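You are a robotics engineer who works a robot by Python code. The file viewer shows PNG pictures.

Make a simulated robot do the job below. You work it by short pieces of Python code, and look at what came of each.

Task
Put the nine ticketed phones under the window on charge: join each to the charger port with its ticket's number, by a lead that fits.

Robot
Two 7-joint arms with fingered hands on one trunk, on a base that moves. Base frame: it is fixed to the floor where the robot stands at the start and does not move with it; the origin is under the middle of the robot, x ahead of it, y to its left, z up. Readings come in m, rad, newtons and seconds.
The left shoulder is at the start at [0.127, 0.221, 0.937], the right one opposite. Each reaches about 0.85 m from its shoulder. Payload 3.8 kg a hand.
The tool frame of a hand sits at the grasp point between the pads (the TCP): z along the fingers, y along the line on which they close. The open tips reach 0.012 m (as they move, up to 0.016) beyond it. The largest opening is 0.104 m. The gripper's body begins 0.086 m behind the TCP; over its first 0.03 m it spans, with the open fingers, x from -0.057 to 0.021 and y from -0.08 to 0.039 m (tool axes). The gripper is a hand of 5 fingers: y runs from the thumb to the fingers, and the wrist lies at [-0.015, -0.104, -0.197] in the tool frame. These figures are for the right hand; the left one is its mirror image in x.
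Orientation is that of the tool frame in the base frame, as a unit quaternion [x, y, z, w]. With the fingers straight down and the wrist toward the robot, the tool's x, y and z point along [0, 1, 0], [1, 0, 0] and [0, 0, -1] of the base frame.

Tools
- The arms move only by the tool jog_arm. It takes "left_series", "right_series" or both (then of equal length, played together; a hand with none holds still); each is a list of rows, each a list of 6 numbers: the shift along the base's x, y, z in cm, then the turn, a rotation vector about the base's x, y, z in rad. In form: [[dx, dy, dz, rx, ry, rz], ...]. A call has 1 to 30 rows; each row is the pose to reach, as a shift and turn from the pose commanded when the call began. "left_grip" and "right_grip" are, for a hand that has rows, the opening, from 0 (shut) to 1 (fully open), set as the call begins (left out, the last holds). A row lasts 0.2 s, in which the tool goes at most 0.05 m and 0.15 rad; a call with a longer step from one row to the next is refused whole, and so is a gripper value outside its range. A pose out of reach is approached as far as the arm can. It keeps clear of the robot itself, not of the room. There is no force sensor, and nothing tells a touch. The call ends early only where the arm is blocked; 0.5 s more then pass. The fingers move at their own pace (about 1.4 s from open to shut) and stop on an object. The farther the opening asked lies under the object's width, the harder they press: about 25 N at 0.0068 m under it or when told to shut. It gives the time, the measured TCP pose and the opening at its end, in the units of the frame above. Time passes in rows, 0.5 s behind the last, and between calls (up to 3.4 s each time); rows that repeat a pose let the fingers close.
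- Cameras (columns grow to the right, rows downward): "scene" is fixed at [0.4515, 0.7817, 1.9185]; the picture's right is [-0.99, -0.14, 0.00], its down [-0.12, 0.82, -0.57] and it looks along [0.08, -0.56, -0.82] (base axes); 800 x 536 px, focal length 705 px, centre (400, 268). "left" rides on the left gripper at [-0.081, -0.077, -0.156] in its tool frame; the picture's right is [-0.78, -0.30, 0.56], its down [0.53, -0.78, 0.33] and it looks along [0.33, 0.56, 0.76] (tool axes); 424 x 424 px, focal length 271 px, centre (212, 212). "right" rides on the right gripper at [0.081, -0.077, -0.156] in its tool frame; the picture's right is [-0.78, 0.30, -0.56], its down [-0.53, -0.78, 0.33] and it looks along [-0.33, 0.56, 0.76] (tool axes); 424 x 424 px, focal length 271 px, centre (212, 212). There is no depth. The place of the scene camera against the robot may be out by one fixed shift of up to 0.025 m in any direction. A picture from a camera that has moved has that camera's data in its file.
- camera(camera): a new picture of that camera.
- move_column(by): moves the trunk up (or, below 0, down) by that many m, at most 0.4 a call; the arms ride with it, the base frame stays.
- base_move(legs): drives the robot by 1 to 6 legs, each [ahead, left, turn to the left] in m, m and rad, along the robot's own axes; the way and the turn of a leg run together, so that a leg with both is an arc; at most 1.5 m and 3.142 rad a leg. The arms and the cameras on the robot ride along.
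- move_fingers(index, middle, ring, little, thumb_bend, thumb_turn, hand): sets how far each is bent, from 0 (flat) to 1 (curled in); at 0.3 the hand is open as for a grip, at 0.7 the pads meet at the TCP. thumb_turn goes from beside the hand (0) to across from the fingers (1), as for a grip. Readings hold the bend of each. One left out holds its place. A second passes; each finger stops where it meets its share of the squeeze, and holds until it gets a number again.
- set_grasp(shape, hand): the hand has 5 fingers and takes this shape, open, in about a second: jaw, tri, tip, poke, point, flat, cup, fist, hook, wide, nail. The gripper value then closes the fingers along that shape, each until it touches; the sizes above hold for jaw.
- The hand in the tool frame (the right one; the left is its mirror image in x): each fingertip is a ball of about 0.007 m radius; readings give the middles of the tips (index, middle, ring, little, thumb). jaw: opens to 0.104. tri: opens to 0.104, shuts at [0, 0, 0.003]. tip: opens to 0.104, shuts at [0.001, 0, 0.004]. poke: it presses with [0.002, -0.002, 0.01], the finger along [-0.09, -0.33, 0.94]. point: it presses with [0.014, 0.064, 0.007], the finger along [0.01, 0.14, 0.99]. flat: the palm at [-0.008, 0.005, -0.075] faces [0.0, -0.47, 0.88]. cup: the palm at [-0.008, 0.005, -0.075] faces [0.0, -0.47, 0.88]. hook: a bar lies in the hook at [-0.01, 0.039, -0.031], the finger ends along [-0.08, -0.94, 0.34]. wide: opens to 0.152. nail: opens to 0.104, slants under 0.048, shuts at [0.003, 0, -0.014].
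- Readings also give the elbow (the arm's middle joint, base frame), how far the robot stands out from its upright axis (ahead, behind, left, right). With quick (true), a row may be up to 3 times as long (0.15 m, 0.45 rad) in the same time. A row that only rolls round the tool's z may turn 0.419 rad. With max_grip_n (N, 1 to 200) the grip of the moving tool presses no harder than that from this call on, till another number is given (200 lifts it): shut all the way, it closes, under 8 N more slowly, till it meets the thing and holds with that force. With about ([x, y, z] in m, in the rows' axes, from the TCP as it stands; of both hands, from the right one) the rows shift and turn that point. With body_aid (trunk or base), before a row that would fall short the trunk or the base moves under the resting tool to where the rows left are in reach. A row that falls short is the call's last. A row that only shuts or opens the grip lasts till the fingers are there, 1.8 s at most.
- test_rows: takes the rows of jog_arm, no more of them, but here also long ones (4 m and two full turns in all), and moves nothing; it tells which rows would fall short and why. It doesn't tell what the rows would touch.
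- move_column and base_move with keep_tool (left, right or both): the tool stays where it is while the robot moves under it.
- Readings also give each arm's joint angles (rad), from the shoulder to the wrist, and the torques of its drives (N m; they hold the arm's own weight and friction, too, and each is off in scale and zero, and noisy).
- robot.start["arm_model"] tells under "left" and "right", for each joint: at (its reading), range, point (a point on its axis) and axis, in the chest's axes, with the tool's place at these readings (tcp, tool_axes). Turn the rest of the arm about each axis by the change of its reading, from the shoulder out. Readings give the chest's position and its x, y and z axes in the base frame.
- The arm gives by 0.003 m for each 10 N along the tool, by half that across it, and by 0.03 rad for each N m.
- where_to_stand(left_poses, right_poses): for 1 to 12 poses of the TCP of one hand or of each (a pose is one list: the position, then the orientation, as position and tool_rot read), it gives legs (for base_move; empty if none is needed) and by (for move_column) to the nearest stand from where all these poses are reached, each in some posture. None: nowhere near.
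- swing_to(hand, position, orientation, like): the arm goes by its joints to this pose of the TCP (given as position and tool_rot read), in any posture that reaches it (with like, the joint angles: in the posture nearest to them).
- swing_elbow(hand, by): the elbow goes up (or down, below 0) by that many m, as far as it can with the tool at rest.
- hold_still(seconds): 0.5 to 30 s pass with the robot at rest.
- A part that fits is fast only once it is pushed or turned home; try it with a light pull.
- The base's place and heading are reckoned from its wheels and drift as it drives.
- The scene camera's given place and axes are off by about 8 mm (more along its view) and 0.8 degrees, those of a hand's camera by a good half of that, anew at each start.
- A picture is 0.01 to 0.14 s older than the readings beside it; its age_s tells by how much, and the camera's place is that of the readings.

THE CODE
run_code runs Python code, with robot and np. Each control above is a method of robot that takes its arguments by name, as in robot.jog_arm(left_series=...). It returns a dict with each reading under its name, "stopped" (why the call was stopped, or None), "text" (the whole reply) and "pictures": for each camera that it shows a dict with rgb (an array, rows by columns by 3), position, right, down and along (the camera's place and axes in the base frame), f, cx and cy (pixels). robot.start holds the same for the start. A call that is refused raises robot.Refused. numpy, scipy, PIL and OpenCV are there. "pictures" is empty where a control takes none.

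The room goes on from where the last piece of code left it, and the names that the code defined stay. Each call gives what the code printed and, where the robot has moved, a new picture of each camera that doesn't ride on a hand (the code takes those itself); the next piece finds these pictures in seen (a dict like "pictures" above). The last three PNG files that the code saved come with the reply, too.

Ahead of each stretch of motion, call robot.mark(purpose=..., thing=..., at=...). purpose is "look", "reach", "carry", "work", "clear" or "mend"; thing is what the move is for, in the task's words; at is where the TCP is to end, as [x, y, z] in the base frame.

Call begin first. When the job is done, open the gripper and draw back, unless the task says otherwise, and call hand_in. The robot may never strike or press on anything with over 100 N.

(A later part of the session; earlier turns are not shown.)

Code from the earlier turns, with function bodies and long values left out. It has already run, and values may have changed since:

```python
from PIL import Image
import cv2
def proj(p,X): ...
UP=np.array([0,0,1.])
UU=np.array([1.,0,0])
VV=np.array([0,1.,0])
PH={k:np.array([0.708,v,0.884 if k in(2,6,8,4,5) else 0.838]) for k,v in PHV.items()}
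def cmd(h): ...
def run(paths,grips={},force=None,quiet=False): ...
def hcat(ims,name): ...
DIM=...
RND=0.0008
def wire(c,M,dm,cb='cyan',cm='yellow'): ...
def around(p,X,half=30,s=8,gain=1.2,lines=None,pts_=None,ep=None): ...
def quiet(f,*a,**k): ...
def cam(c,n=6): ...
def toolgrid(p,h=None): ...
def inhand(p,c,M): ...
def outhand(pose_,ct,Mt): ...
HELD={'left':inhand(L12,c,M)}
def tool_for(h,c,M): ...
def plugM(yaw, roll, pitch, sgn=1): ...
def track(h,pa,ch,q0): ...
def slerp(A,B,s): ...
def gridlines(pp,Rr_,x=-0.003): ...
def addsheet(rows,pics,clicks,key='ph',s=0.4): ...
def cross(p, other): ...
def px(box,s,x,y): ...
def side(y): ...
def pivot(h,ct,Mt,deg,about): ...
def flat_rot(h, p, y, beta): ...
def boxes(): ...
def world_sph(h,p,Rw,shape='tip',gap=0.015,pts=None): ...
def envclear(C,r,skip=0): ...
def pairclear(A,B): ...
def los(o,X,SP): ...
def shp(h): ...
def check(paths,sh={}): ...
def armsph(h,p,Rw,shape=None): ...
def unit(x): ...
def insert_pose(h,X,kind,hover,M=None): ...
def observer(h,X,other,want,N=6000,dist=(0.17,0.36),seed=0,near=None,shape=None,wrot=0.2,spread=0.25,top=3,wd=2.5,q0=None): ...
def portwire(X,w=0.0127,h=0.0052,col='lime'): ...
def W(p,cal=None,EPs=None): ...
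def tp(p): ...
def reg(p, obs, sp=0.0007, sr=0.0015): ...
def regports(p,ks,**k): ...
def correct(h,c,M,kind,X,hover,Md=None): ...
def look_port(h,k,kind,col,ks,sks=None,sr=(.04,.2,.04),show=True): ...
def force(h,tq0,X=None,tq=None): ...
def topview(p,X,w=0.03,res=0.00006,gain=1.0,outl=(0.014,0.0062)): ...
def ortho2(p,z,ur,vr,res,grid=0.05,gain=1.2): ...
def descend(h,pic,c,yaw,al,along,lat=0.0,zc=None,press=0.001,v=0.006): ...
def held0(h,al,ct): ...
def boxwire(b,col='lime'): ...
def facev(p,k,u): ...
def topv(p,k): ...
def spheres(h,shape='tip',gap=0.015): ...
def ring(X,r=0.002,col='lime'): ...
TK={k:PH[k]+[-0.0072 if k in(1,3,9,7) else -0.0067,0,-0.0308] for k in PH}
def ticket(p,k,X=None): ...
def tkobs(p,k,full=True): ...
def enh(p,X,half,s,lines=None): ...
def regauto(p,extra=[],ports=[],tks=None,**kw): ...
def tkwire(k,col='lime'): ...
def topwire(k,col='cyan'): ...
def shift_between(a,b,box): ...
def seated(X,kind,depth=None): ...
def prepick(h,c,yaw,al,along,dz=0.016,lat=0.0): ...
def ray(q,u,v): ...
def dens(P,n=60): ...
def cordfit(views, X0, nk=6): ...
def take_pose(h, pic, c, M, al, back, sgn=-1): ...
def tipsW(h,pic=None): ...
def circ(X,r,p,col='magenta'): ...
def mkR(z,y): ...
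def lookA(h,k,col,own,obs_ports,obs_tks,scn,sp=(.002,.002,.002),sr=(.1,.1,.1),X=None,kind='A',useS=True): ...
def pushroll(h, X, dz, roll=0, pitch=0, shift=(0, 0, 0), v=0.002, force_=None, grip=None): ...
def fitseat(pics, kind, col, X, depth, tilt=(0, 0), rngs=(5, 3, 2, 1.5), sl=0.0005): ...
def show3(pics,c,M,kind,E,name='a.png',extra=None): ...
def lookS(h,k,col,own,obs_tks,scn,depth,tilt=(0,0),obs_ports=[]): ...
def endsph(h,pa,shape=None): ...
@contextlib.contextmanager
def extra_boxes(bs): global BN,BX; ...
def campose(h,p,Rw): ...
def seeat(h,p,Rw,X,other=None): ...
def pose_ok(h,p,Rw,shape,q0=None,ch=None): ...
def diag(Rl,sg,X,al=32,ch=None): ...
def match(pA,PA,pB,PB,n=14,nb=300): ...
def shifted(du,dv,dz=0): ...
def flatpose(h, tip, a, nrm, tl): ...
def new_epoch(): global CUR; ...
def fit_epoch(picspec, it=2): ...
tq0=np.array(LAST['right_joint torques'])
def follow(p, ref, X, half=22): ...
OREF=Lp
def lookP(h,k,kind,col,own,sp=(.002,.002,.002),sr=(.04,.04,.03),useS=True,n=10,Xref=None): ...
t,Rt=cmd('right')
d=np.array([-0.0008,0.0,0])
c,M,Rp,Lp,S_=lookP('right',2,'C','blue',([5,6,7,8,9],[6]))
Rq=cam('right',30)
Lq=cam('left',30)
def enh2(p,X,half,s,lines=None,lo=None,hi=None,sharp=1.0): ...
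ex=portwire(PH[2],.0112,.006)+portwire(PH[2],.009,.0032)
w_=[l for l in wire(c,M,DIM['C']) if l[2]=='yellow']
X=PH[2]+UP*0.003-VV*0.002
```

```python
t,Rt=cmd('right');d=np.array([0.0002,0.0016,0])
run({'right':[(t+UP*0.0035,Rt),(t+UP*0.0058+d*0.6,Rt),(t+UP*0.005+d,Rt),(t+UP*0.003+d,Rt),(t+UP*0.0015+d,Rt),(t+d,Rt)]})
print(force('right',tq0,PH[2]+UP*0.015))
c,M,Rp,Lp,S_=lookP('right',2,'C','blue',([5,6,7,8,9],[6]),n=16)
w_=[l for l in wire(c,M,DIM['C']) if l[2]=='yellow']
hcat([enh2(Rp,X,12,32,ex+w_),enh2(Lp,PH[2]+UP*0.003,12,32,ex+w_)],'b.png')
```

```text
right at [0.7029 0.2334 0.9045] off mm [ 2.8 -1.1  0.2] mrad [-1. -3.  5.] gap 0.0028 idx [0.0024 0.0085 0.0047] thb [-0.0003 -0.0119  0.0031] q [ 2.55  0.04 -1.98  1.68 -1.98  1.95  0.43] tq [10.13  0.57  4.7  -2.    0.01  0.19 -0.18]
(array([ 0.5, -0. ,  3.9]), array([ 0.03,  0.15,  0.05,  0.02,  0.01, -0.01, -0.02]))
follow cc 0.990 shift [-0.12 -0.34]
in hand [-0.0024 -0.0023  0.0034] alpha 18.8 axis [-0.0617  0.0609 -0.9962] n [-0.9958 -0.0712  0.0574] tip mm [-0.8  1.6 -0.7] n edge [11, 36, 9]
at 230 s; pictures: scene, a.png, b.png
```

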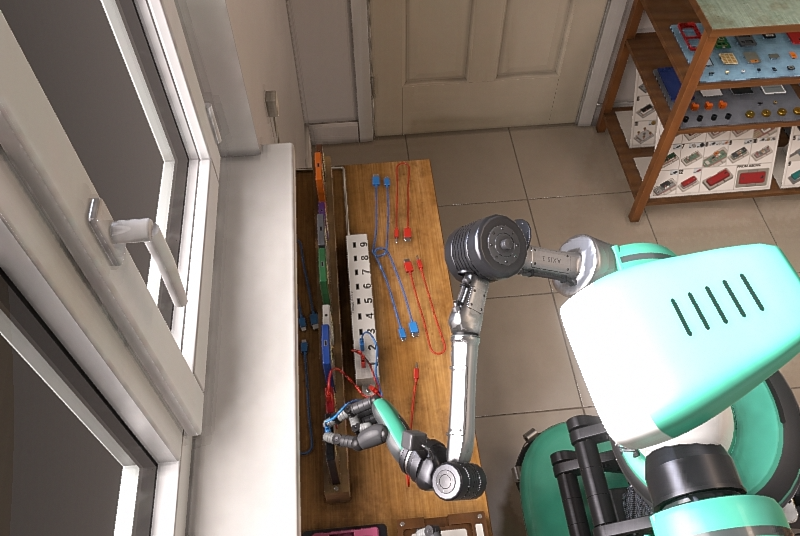

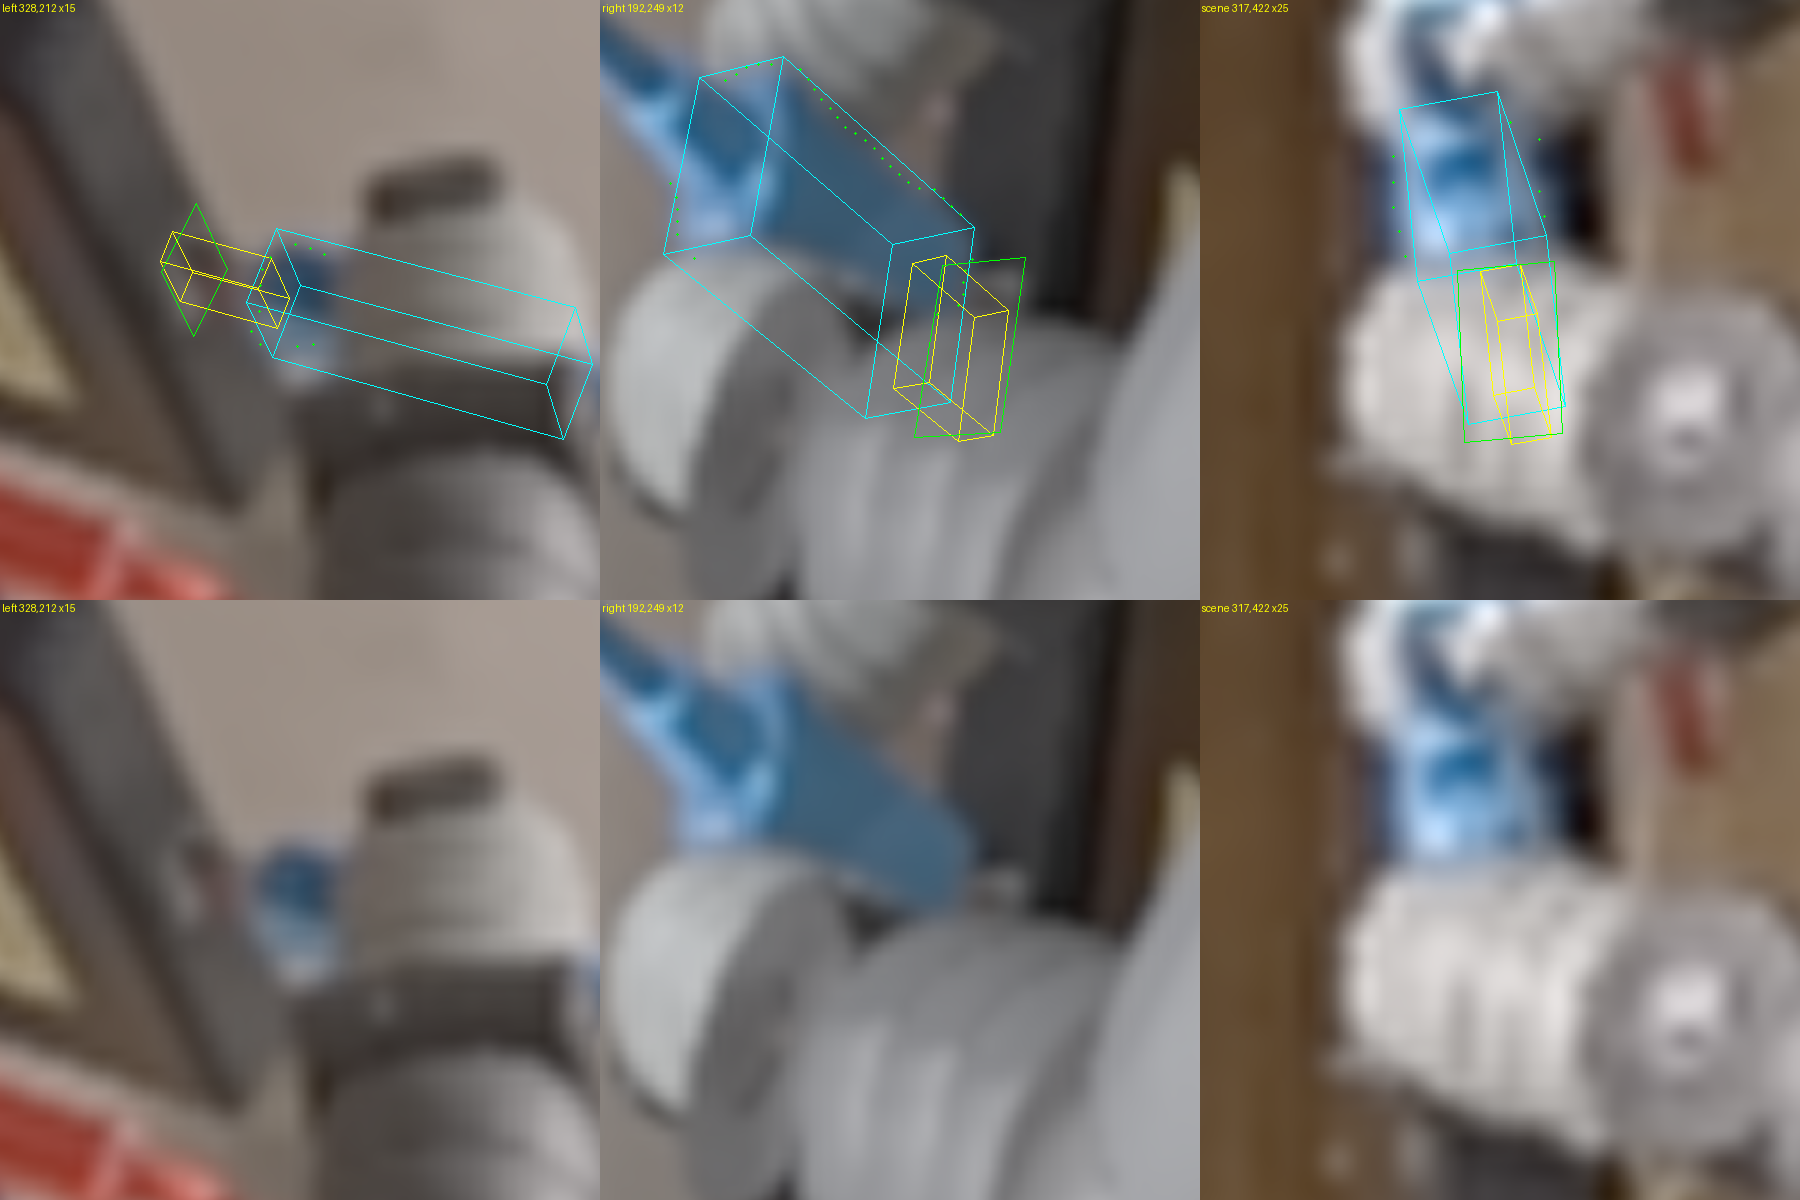

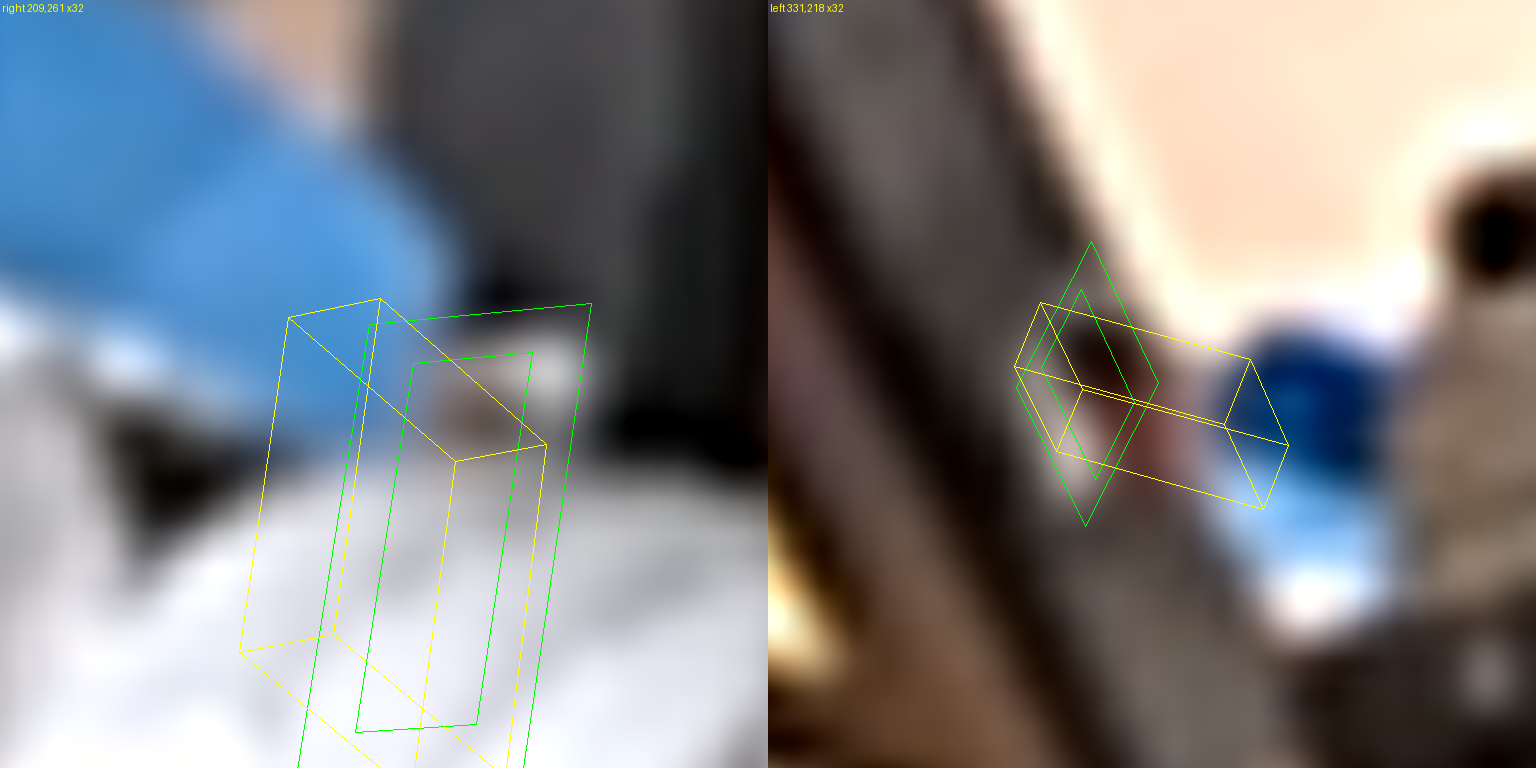

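```python
HELD['right']=inhand(Rp,c,M)
pushroll('right',PH[2],0.0045,2.0,-1.0,shift=(-0.0003,0,0),v=0.0017,force_=10,grip=0)
print(force('right',tq0,PH[2]+UP*0.015))
c,M,Rp,Lp,S_=lookP('right',2,'C','blue',([5,6,7,8,9],[6]),sr=(.05,.08,.08))
```

```text
right at [0.7016 0.2315 0.9032] off mm [ 2.1 -3.7  3.4] mrad [ 3. -8. -3.] gap 0.0036 idx [0.0005 0.0083 0.0049] thb [ 0.0015 -0.0135  0.0026] q [ 2.55  0.03 -2.    1.69 -2.    1.97  0.45] tq [ 7.74 -0.14  4.01 -0.59  0.79 -0.49 -0.37]
(array([ 1. , -0.7,  8.6]), array([ 0.07,  0.31, -0.06,  0.33, -0.07, -0.04,  0.02]))
follow cc 0.991 shift [-0.14 -0.89]
in hand [-0.0011 -0.0027  0.0032] alpha 16.5 axis [-0.0659  0.1279 -0.9896] n [-0.9967 -0.0552  0.0593] tip mm [-1.4  1.2 -2.2] n edge [10, 38, 10]
at 231 s; pictures: scene, a.png
```

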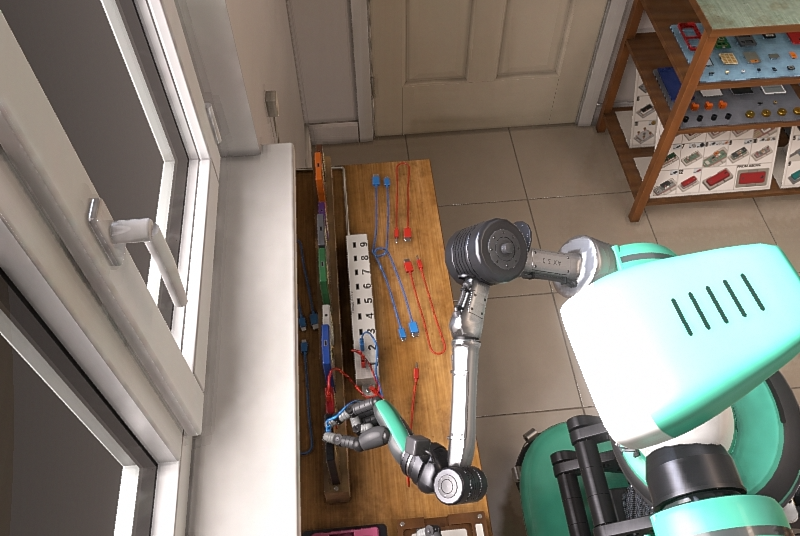

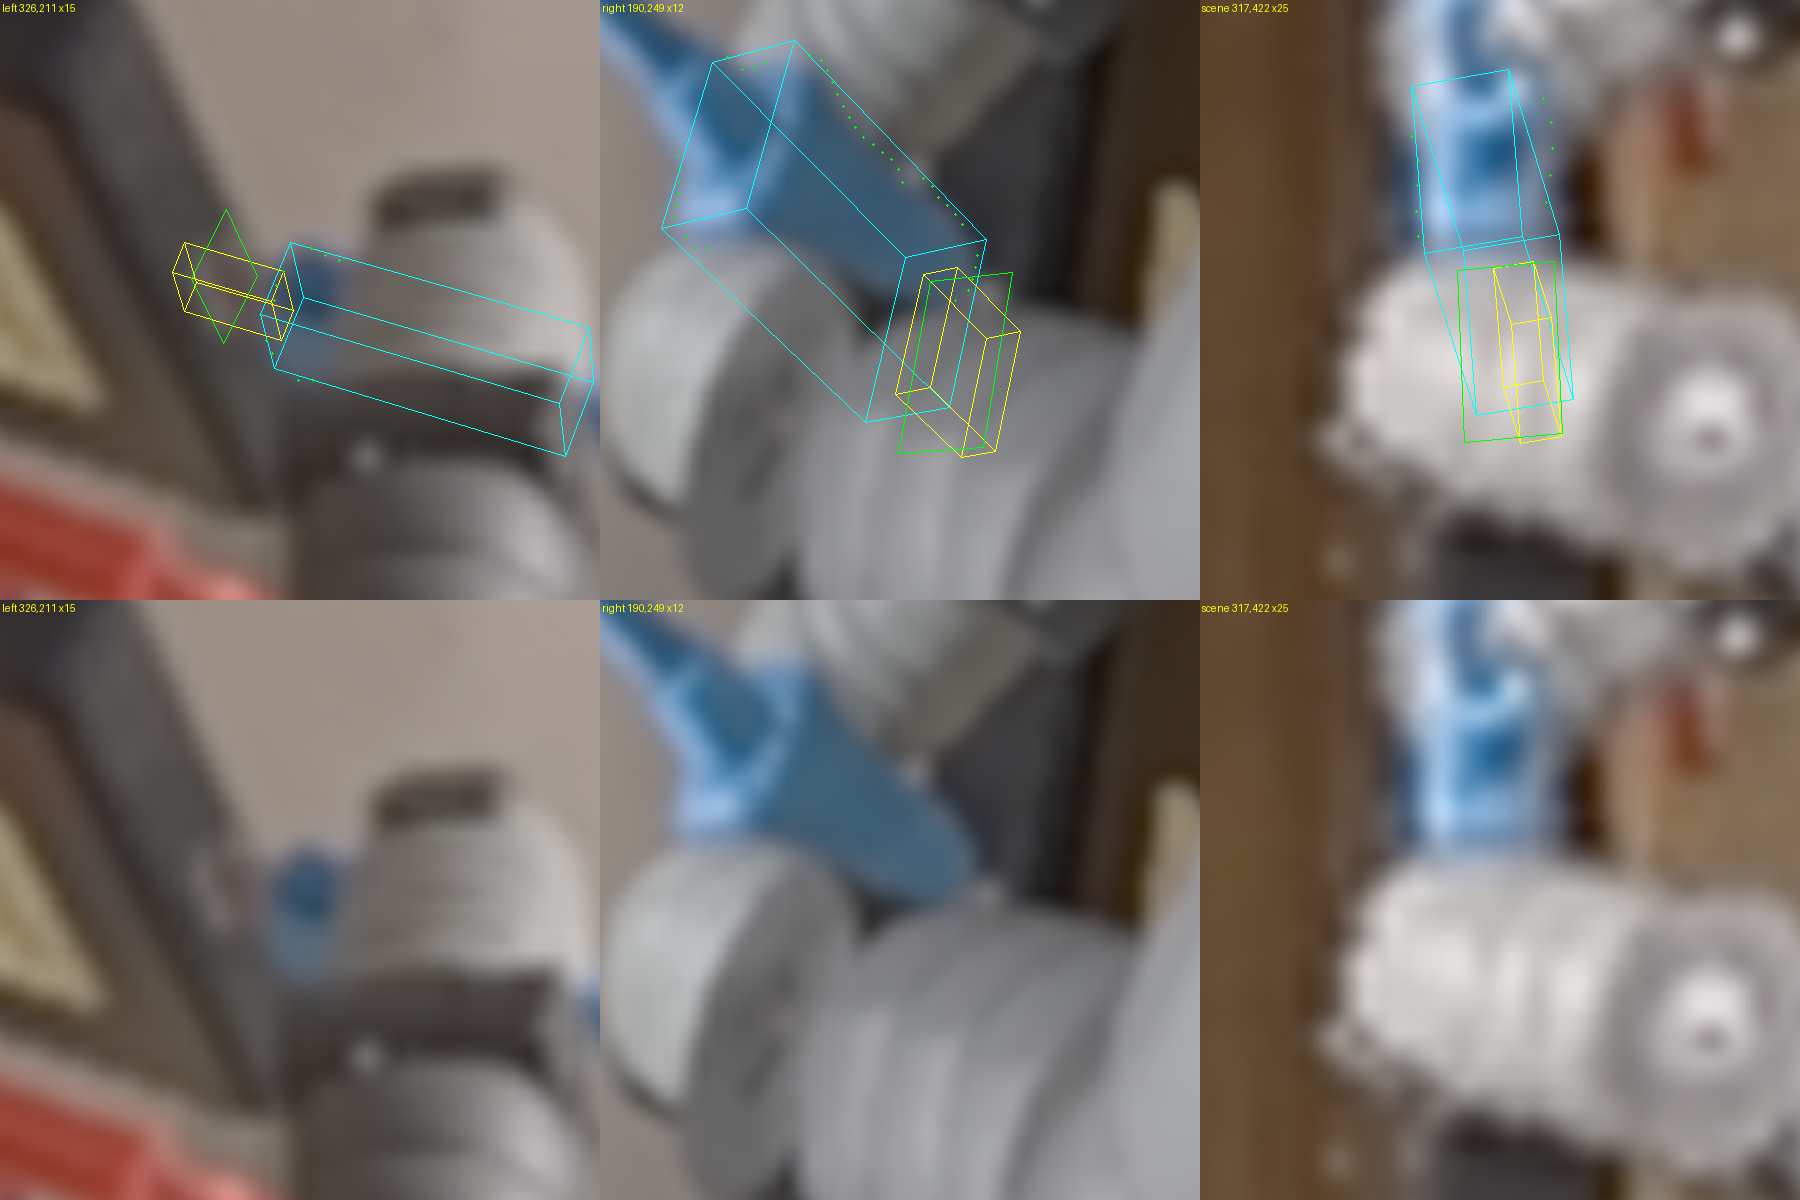

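```python
HELD['right']=inhand(Rp,c,M)
pushroll('right',PH[2],0.0015,5.0,-1.0,shift=(-0.0017,0.0008,0),v=0.0015)
print(force('right',tq0,PH[2]+UP*0.015))
c,M,Rp,Lp,S_=lookP('right',2,'C','blue',([5,6,7,8,9],[6]),sp=(.003,.002,.002),sr=(.05,.08,.1))
```

```text
right at [0.6994 0.2356 0.9006] off mm [ 1.8 -1.8  2.4] mrad [  4. -11.   0.] gap 0.0033 idx [0.0008 0.0088 0.0055] thb [ 0.0014 -0.0113  0.0032] q [ 2.55 -0.02 -2.04  1.68 -2.02  2.    0.43] tq [ 8.02 -0.12  4.2  -0.99  0.7  -0.6  -0.45]
(array([ 0.1, -0.7,  8.4]), array([ 0.23,  0.17, -0.02,  0.12, -0.02, -0.01, -0.07]))
follow cc 0.986 shift [-0.37 -0.93]
in hand [-0.     -0.0019  0.0033] alpha 20.2 axis [ 0.0261  0.0886 -0.9957] n [-0.9979 -0.0562 -0.0311] tip mm [-1.8  3.2 -2.1] n edge [5, 39, 12]
at 232 s; pictures: scene, a.png
```

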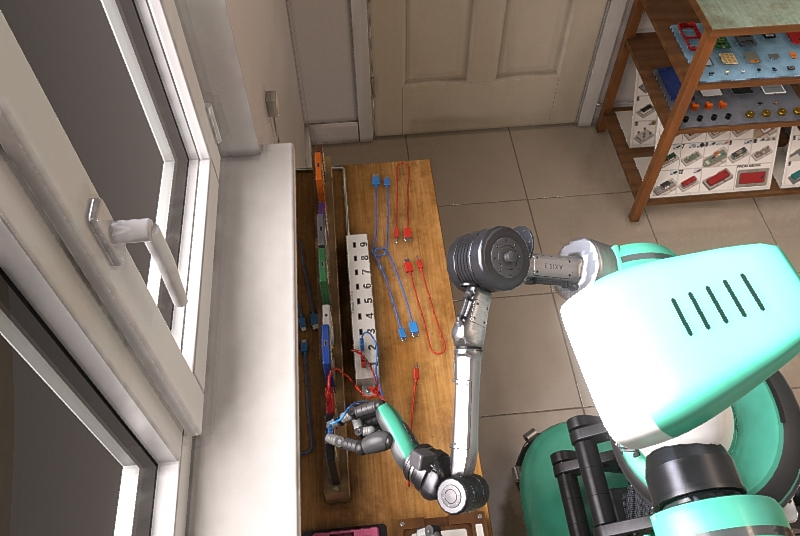

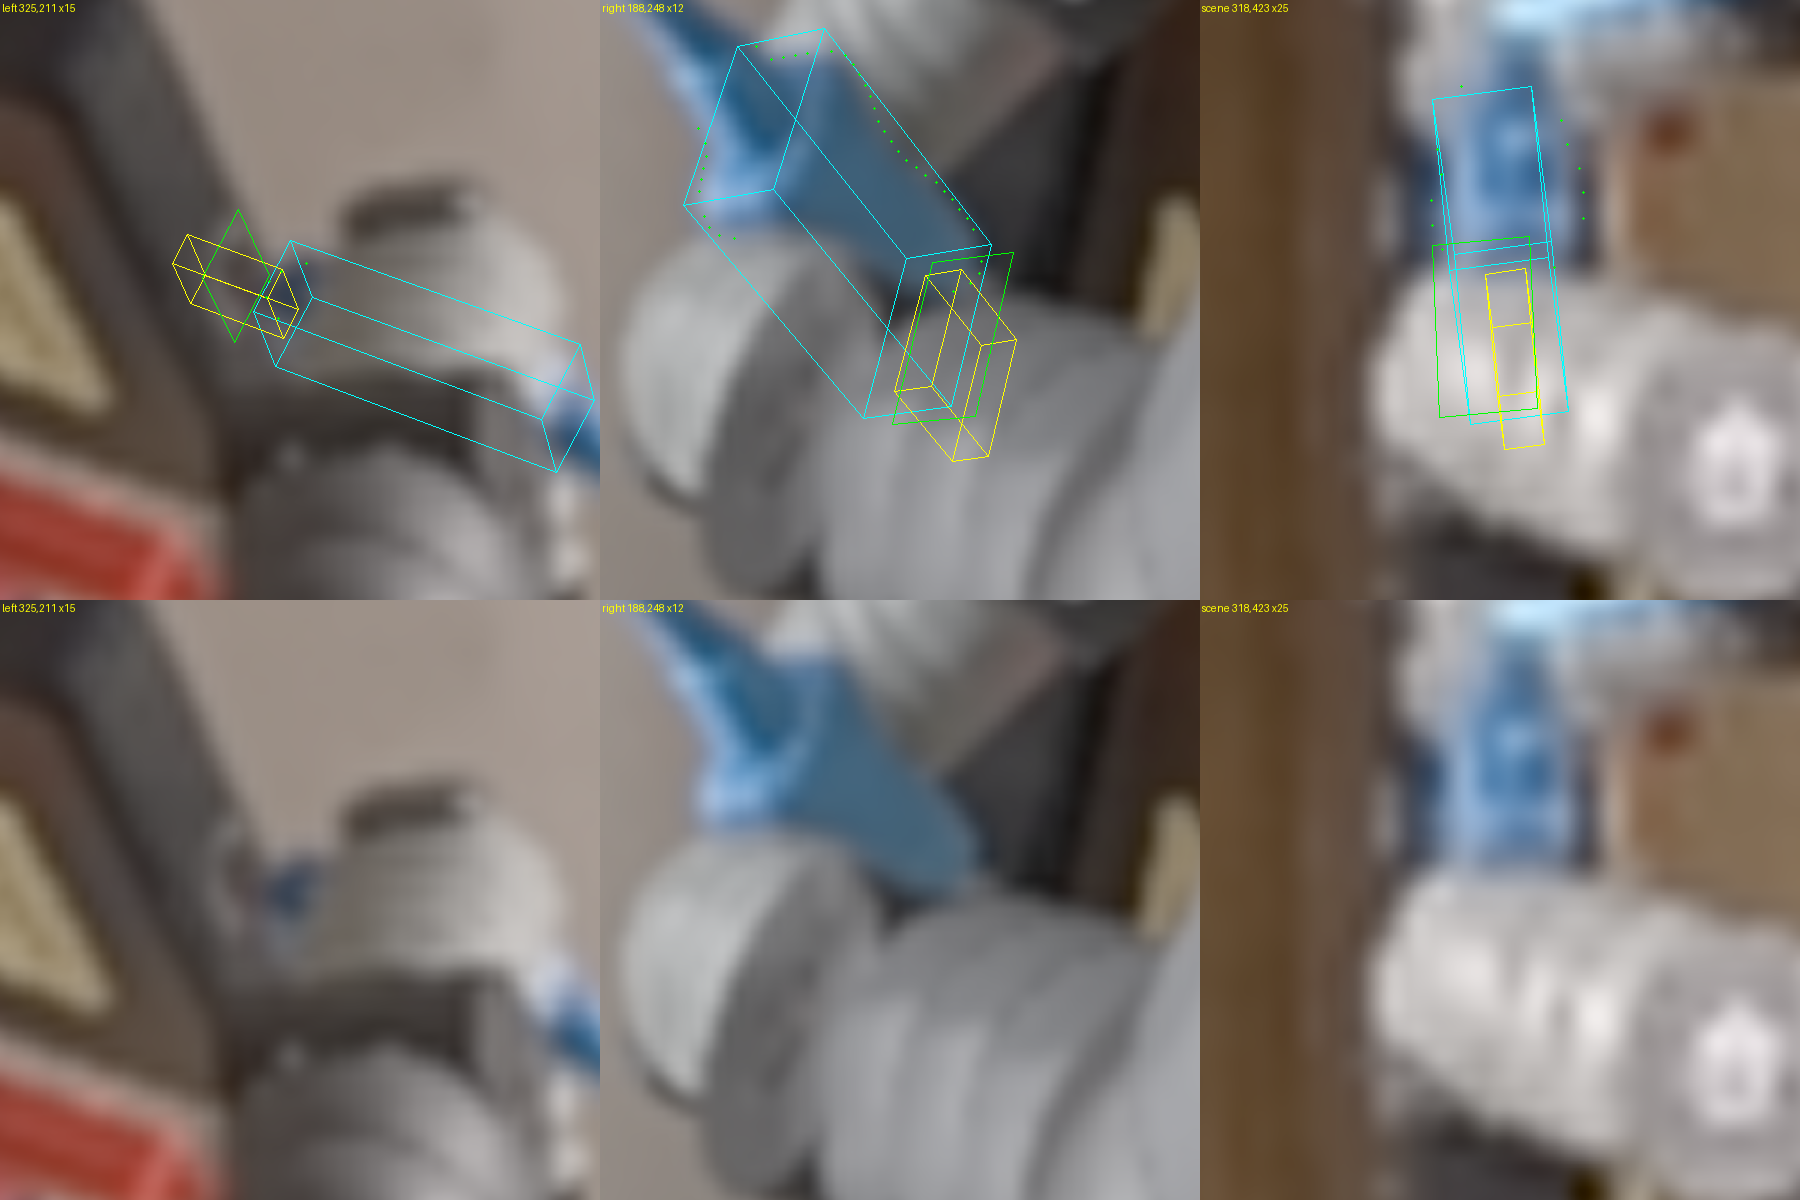

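```python
Lp=cam('left',16);Rp=cam('right',16);S_=cam('scene')
follow(Lp,OREF,np.array([0.706,0.28,0.772]),25);quiet(regauto,Rp,ports=[5,6,7,8,9],tks=[6])
t_=dict(Lp);follow(t_,OREF,PH[2]+[0,0.03,-0.012],11)
c,M,E=fitseat([Lp,Rp,S_],'C','blue',PH[2]+[0.0,0.0008,0],0.003,(-3,0),sl=0.001)
ex=portwire(PH[2],.0112,.006)
hcat([enh2(Lp,PH[2]+UP*0.012,20,20,ex+wire(c,M,DIM['C'])),enh2(Rp,PH[2]+UP*0.012,25,16,ex+wire(c,M,DIM['C']))],'a.png')
hcat([enh2(Lp,PH[2]+UP*0.012,20,20),enh2(Rp,PH[2]+UP*0.012,25,16)],'b.png');print(inhand(Rp,c,M))
```

```text
follow cc 0.955 shift [-0.72 -0.37]
follow cc 0.989 shift [ 0.05 -1.09]
depth 1.8 top->+v 0.9 top->wall -8.0 yaw 0.1 lat [0.4 0.4] [6, 35, 9]
(array([ 0.0004, -0.0017,  0.0037]), array([[-0.886 ,  0.0169, -0.4634],
       [-0.0398,  0.9929,  0.1123],
       [ 0.462 ,  0.1179, -0.879 ]]))
at 232 s; pictures: a.png, b.png
```

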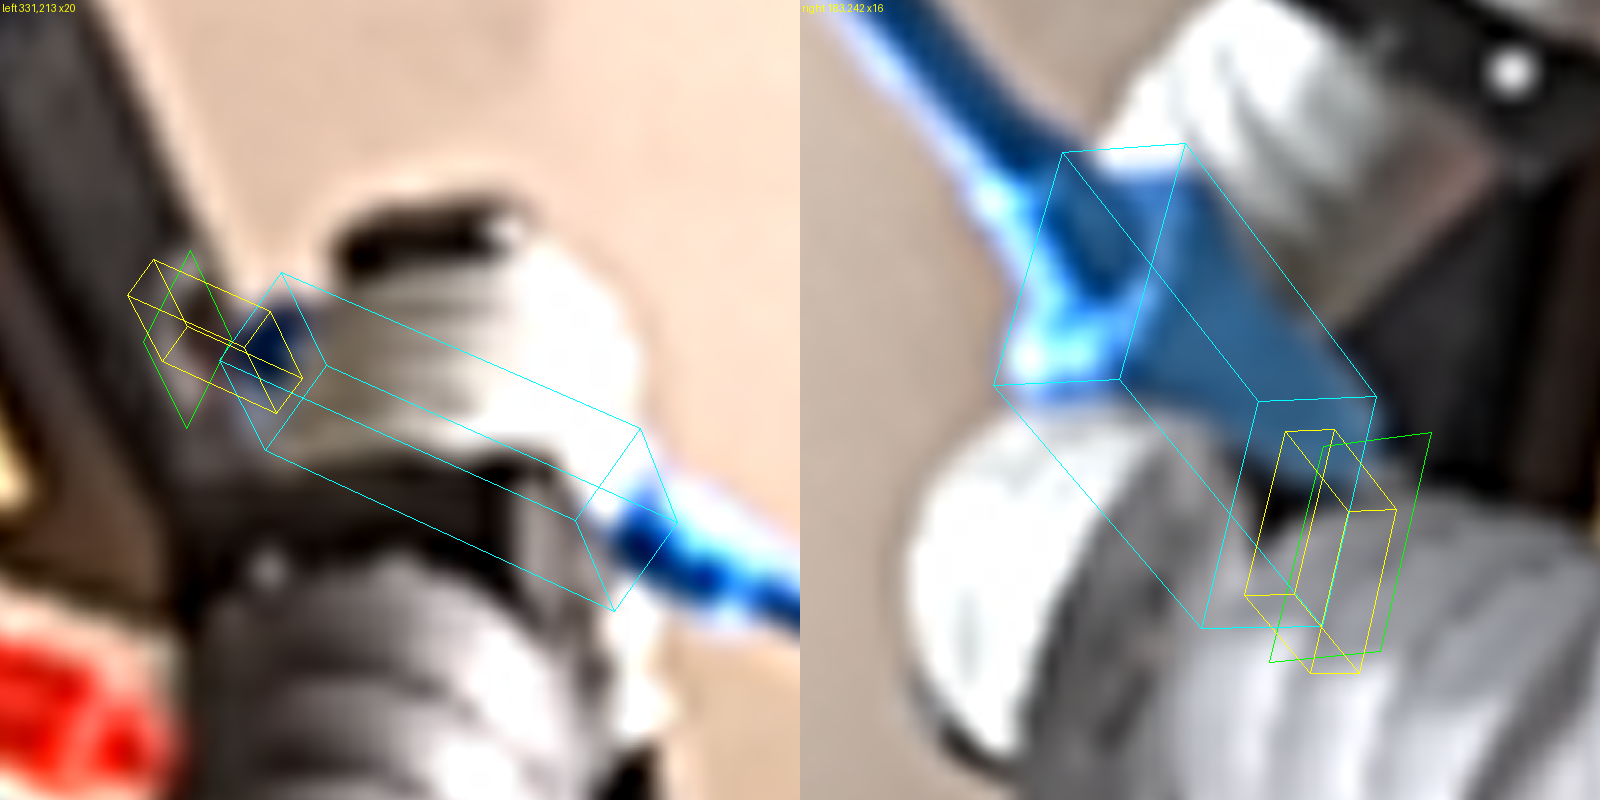

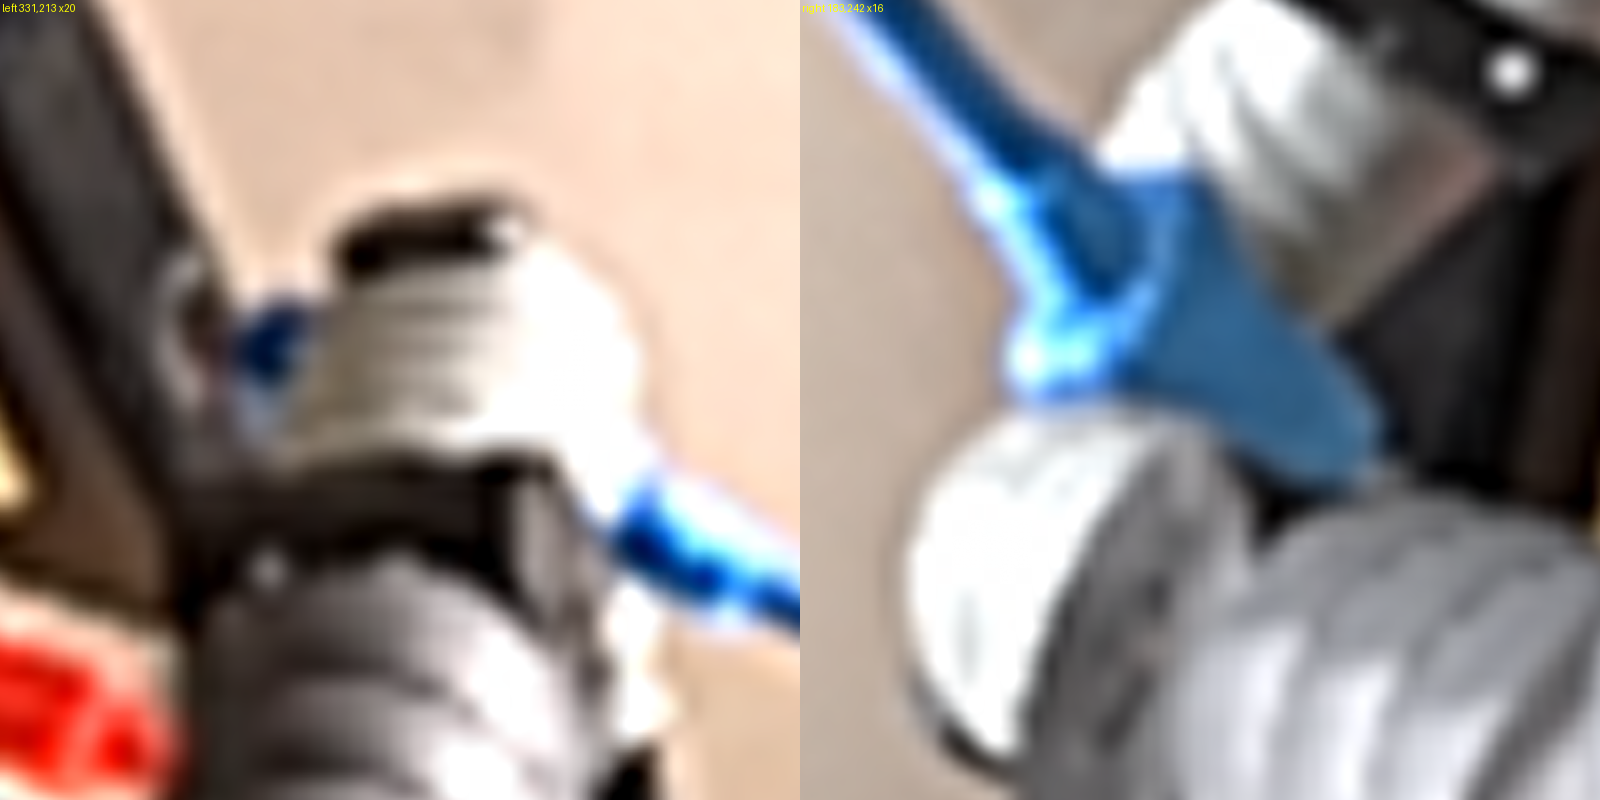

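```python
def lookT(h,k,kind,col,own,depth,tilt=(0,0),off=(0,0,0),Xs=None,n=12,useS=True):
    o='left' if h=='right' else 'right';O=cam(o,n);P=cam(h,n);S_=cam('scene')
    t_=dict(O);follow(t_,OREF,PH[k]+(Xs if Xs is not None else np.array([0,0.03 if o=='left' else -0.03,-0.012])),11)
    for kk in('position','right','down','along','pose','ep','adj'):
        if kk in OREF: O[kk]=OREF[kk]
    q=W(OREF);du=(t_['cy']-OREF['cy'],t_['cx']-OREF['cx']);J=(proj(q,PH[k]+UU*0.001)-proj(q,PH[k]));dphone=np.array([du[1],du[0]])@J/(J@J)*0.001;print('phone top du mm %.1f'%(dphone*1e3))
    if own: quiet(regauto,P,ports=own[0],tks=own[1])
    c,M,E=fitseat([O,P]+([S_] if useS else []),kind,col,PH[k]+UU*dphone+np.array(off),depth,tilt,sl=0.0006);print('in hand',inhand(P,c,M)[0])
    ex=portwire(PH[k]+UU*dphone,.0112,.006) if kind=='C' else ring(PH[k]+UU*dphone);Xc=PH[k]+UP*0.012
    top=[enh2(O,Xc,20,15,ex+wire(c,M,DIM[kind]),sharp=0.5),enh2(P,Xc,25,12,ex+wire(c,M,DIM[kind]),sharp=0.5),around(S_,Xc,12,25,1.5,wire(c,M,DIM[kind]))];bot=[enh2(O,Xc,20,15,sharp=0.5),enh2(P,Xc,25,12,sharp=0.5),around(S_,Xc,12,25,1.5)]
    im=Image.new('RGB',(sum(i.width for i in top),2*top[0].height));x0=0
    for a,b in zip(top,bot): im.paste(a,(x0,0));im.paste(b,(x0,top[0].height));x0+=a.width
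    im.save('a.png');return c,M,P,O,S_
pushroll('right',PH[2],0.0,-1.0,0,shift=(0.0036,0.0002,0),v=0.0015,force_=13,grip=0)
print(force('right',tq0,PH[2]+UP*0.015))
c,M,Rp,Lp,S_=lookT('right',2,'C','blue',([5,6,7,8,9],[6]),0.003,off=(0,0.0008,0))
```

```text
right at [0.7015 0.2364 0.8995] off mm [ 0.4 -0.9  1.3] mrad [-5. -9. -2.] gap 0.002 idx [0.0031 0.0099 0.0055] thb [ 0.0036 -0.0114  0.0025] q [ 2.55 -0.02 -2.04  1.66 -2.02  1.99  0.43] tq [ 7.94  1.    3.88 -1.01  0.69 -0.65 -0.47]
(array([-1.1,  0.1,  8.9]), array([ 0.34,  0.76,  0.13,  0.38, -0.04, -0.05, -0.1 ]))
follow cc 0.955 shift [ 1.17 -2.29]
phone top du mm 3.0
depth 3.4 top->+v -2.2 top->wall -3.6 yaw -0.5 lat [-0.7  0.2] [7, 33, 10]
in hand [ 0.0006 -0.0004  0.0049]
at 233 s; pictures: scene, a.png
```

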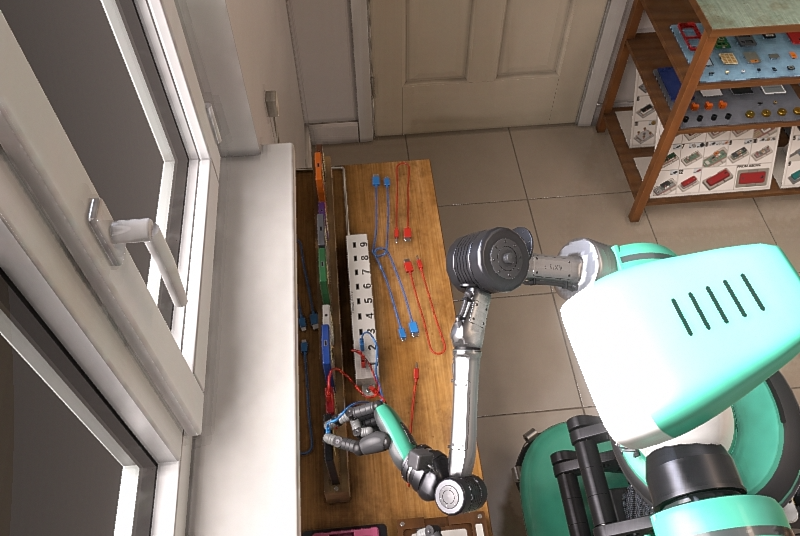

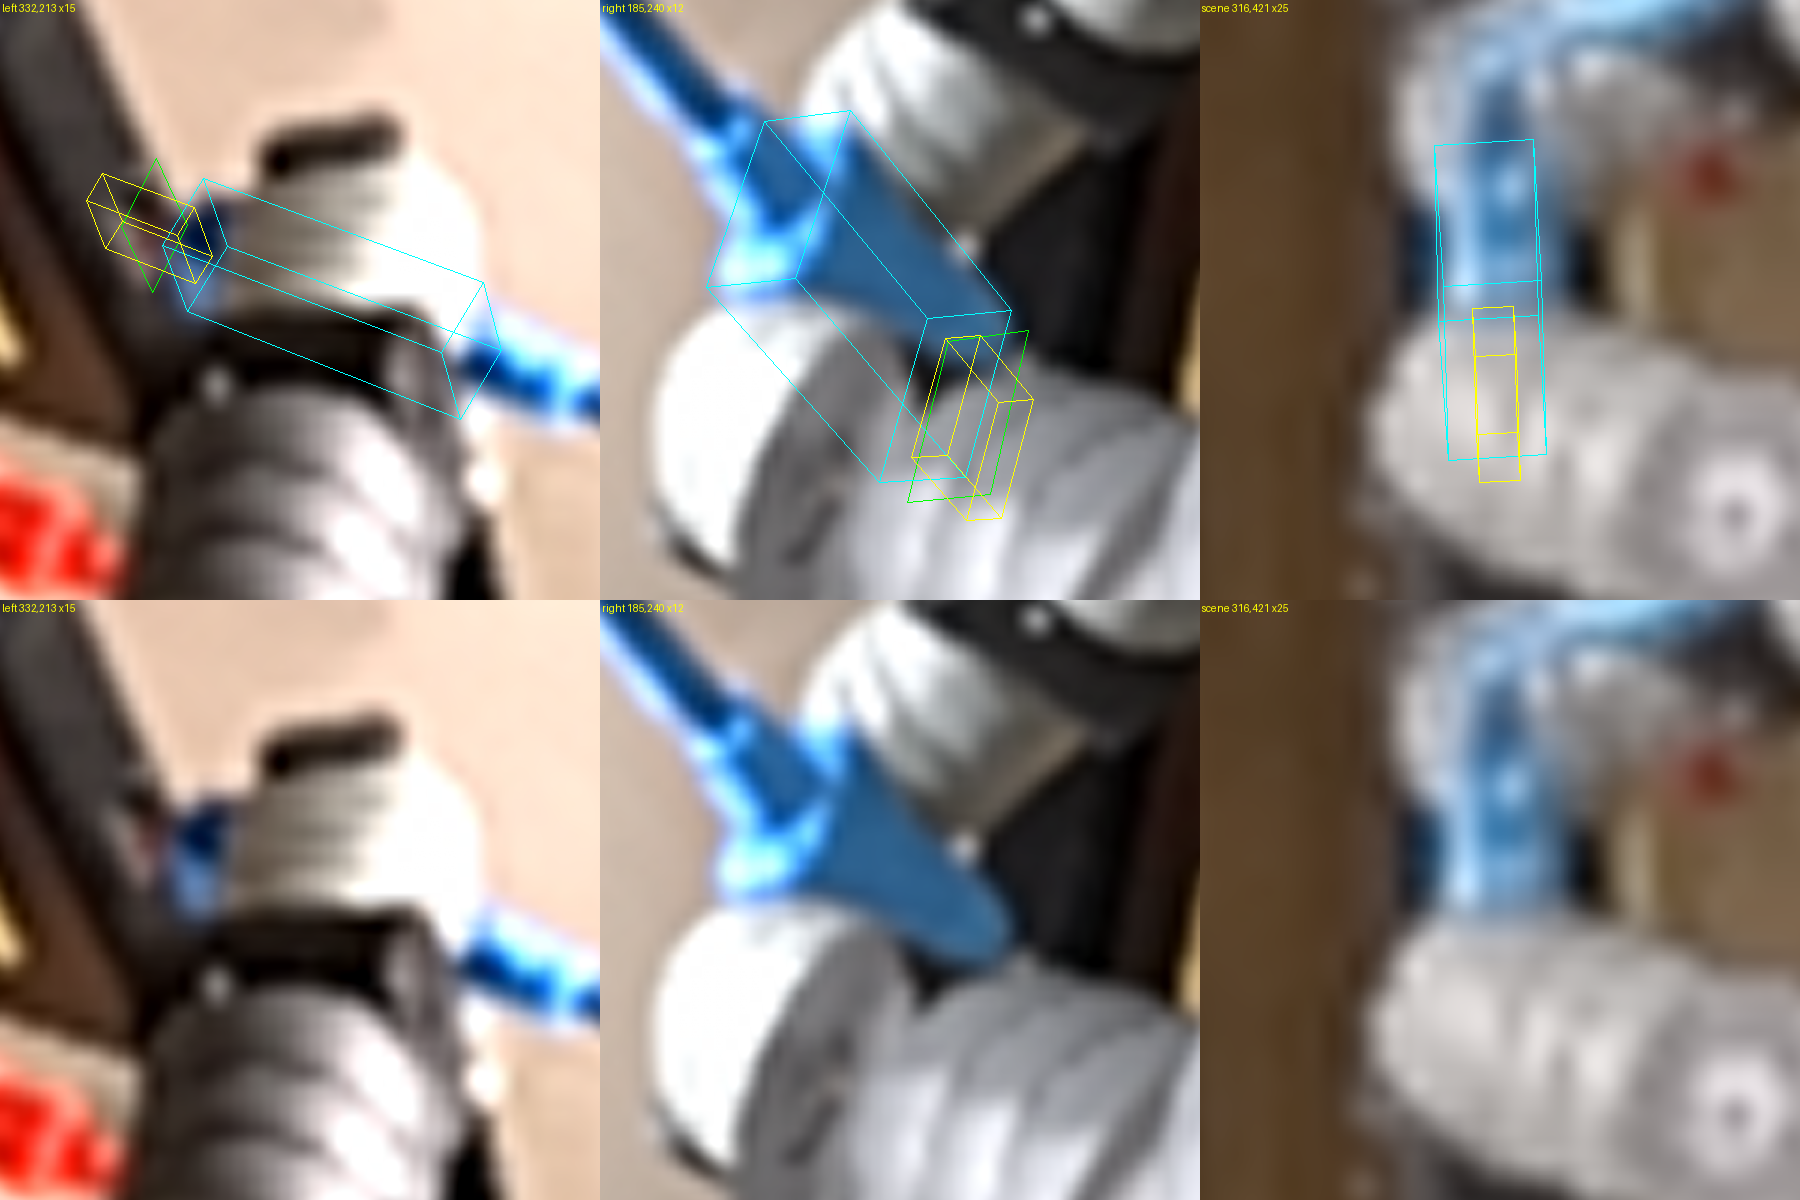

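```python
pushroll('right',PH[2]+UU*0.002,0.002,0.5,5.0,shift=(0.0,0.0,0),v=0.0015,force_=16,grip=0)
print(force('right',tq0,PH[2]+UP*0.015))
c,M,Rp,Lp,S_=lookT('right',2,'C','blue',([5,6,7,8,9],[6]),0.005,off=(0,0.0008,0),Xs=np.array([0,0.033,-0.02]))
```

```text
right at [0.7037 0.2344 0.8998] off mm [ 1.4 -3.   3.1] mrad [ -6. -14.   0.] gap 0.0021 idx [0.0002 0.0104 0.0046] thb [ 0.0042 -0.0101  0.0029] q [ 2.55 -0.01 -2.03  1.64 -1.97  1.96  0.34] tq [ 7.88  0.    4.4  -0.25  0.93 -0.9  -0.47]
(array([ 0.6, -1.6,  9.6]), array([ 0.71,  0.85,  0.05,  0.45,  0.02, -0.12, -0.08]))
follow cc 0.955 shift [ 6.31 -0.96]
phone top du mm 4.4
depth 4.7 top->+v -8.6 top->wall -0.8 yaw -1.5 lat [-0.4  0.2] [7, 28, 8]
in hand [ 0.0003 -0.0001  0.0056]
at 234 s; pictures: scene, a.png
```

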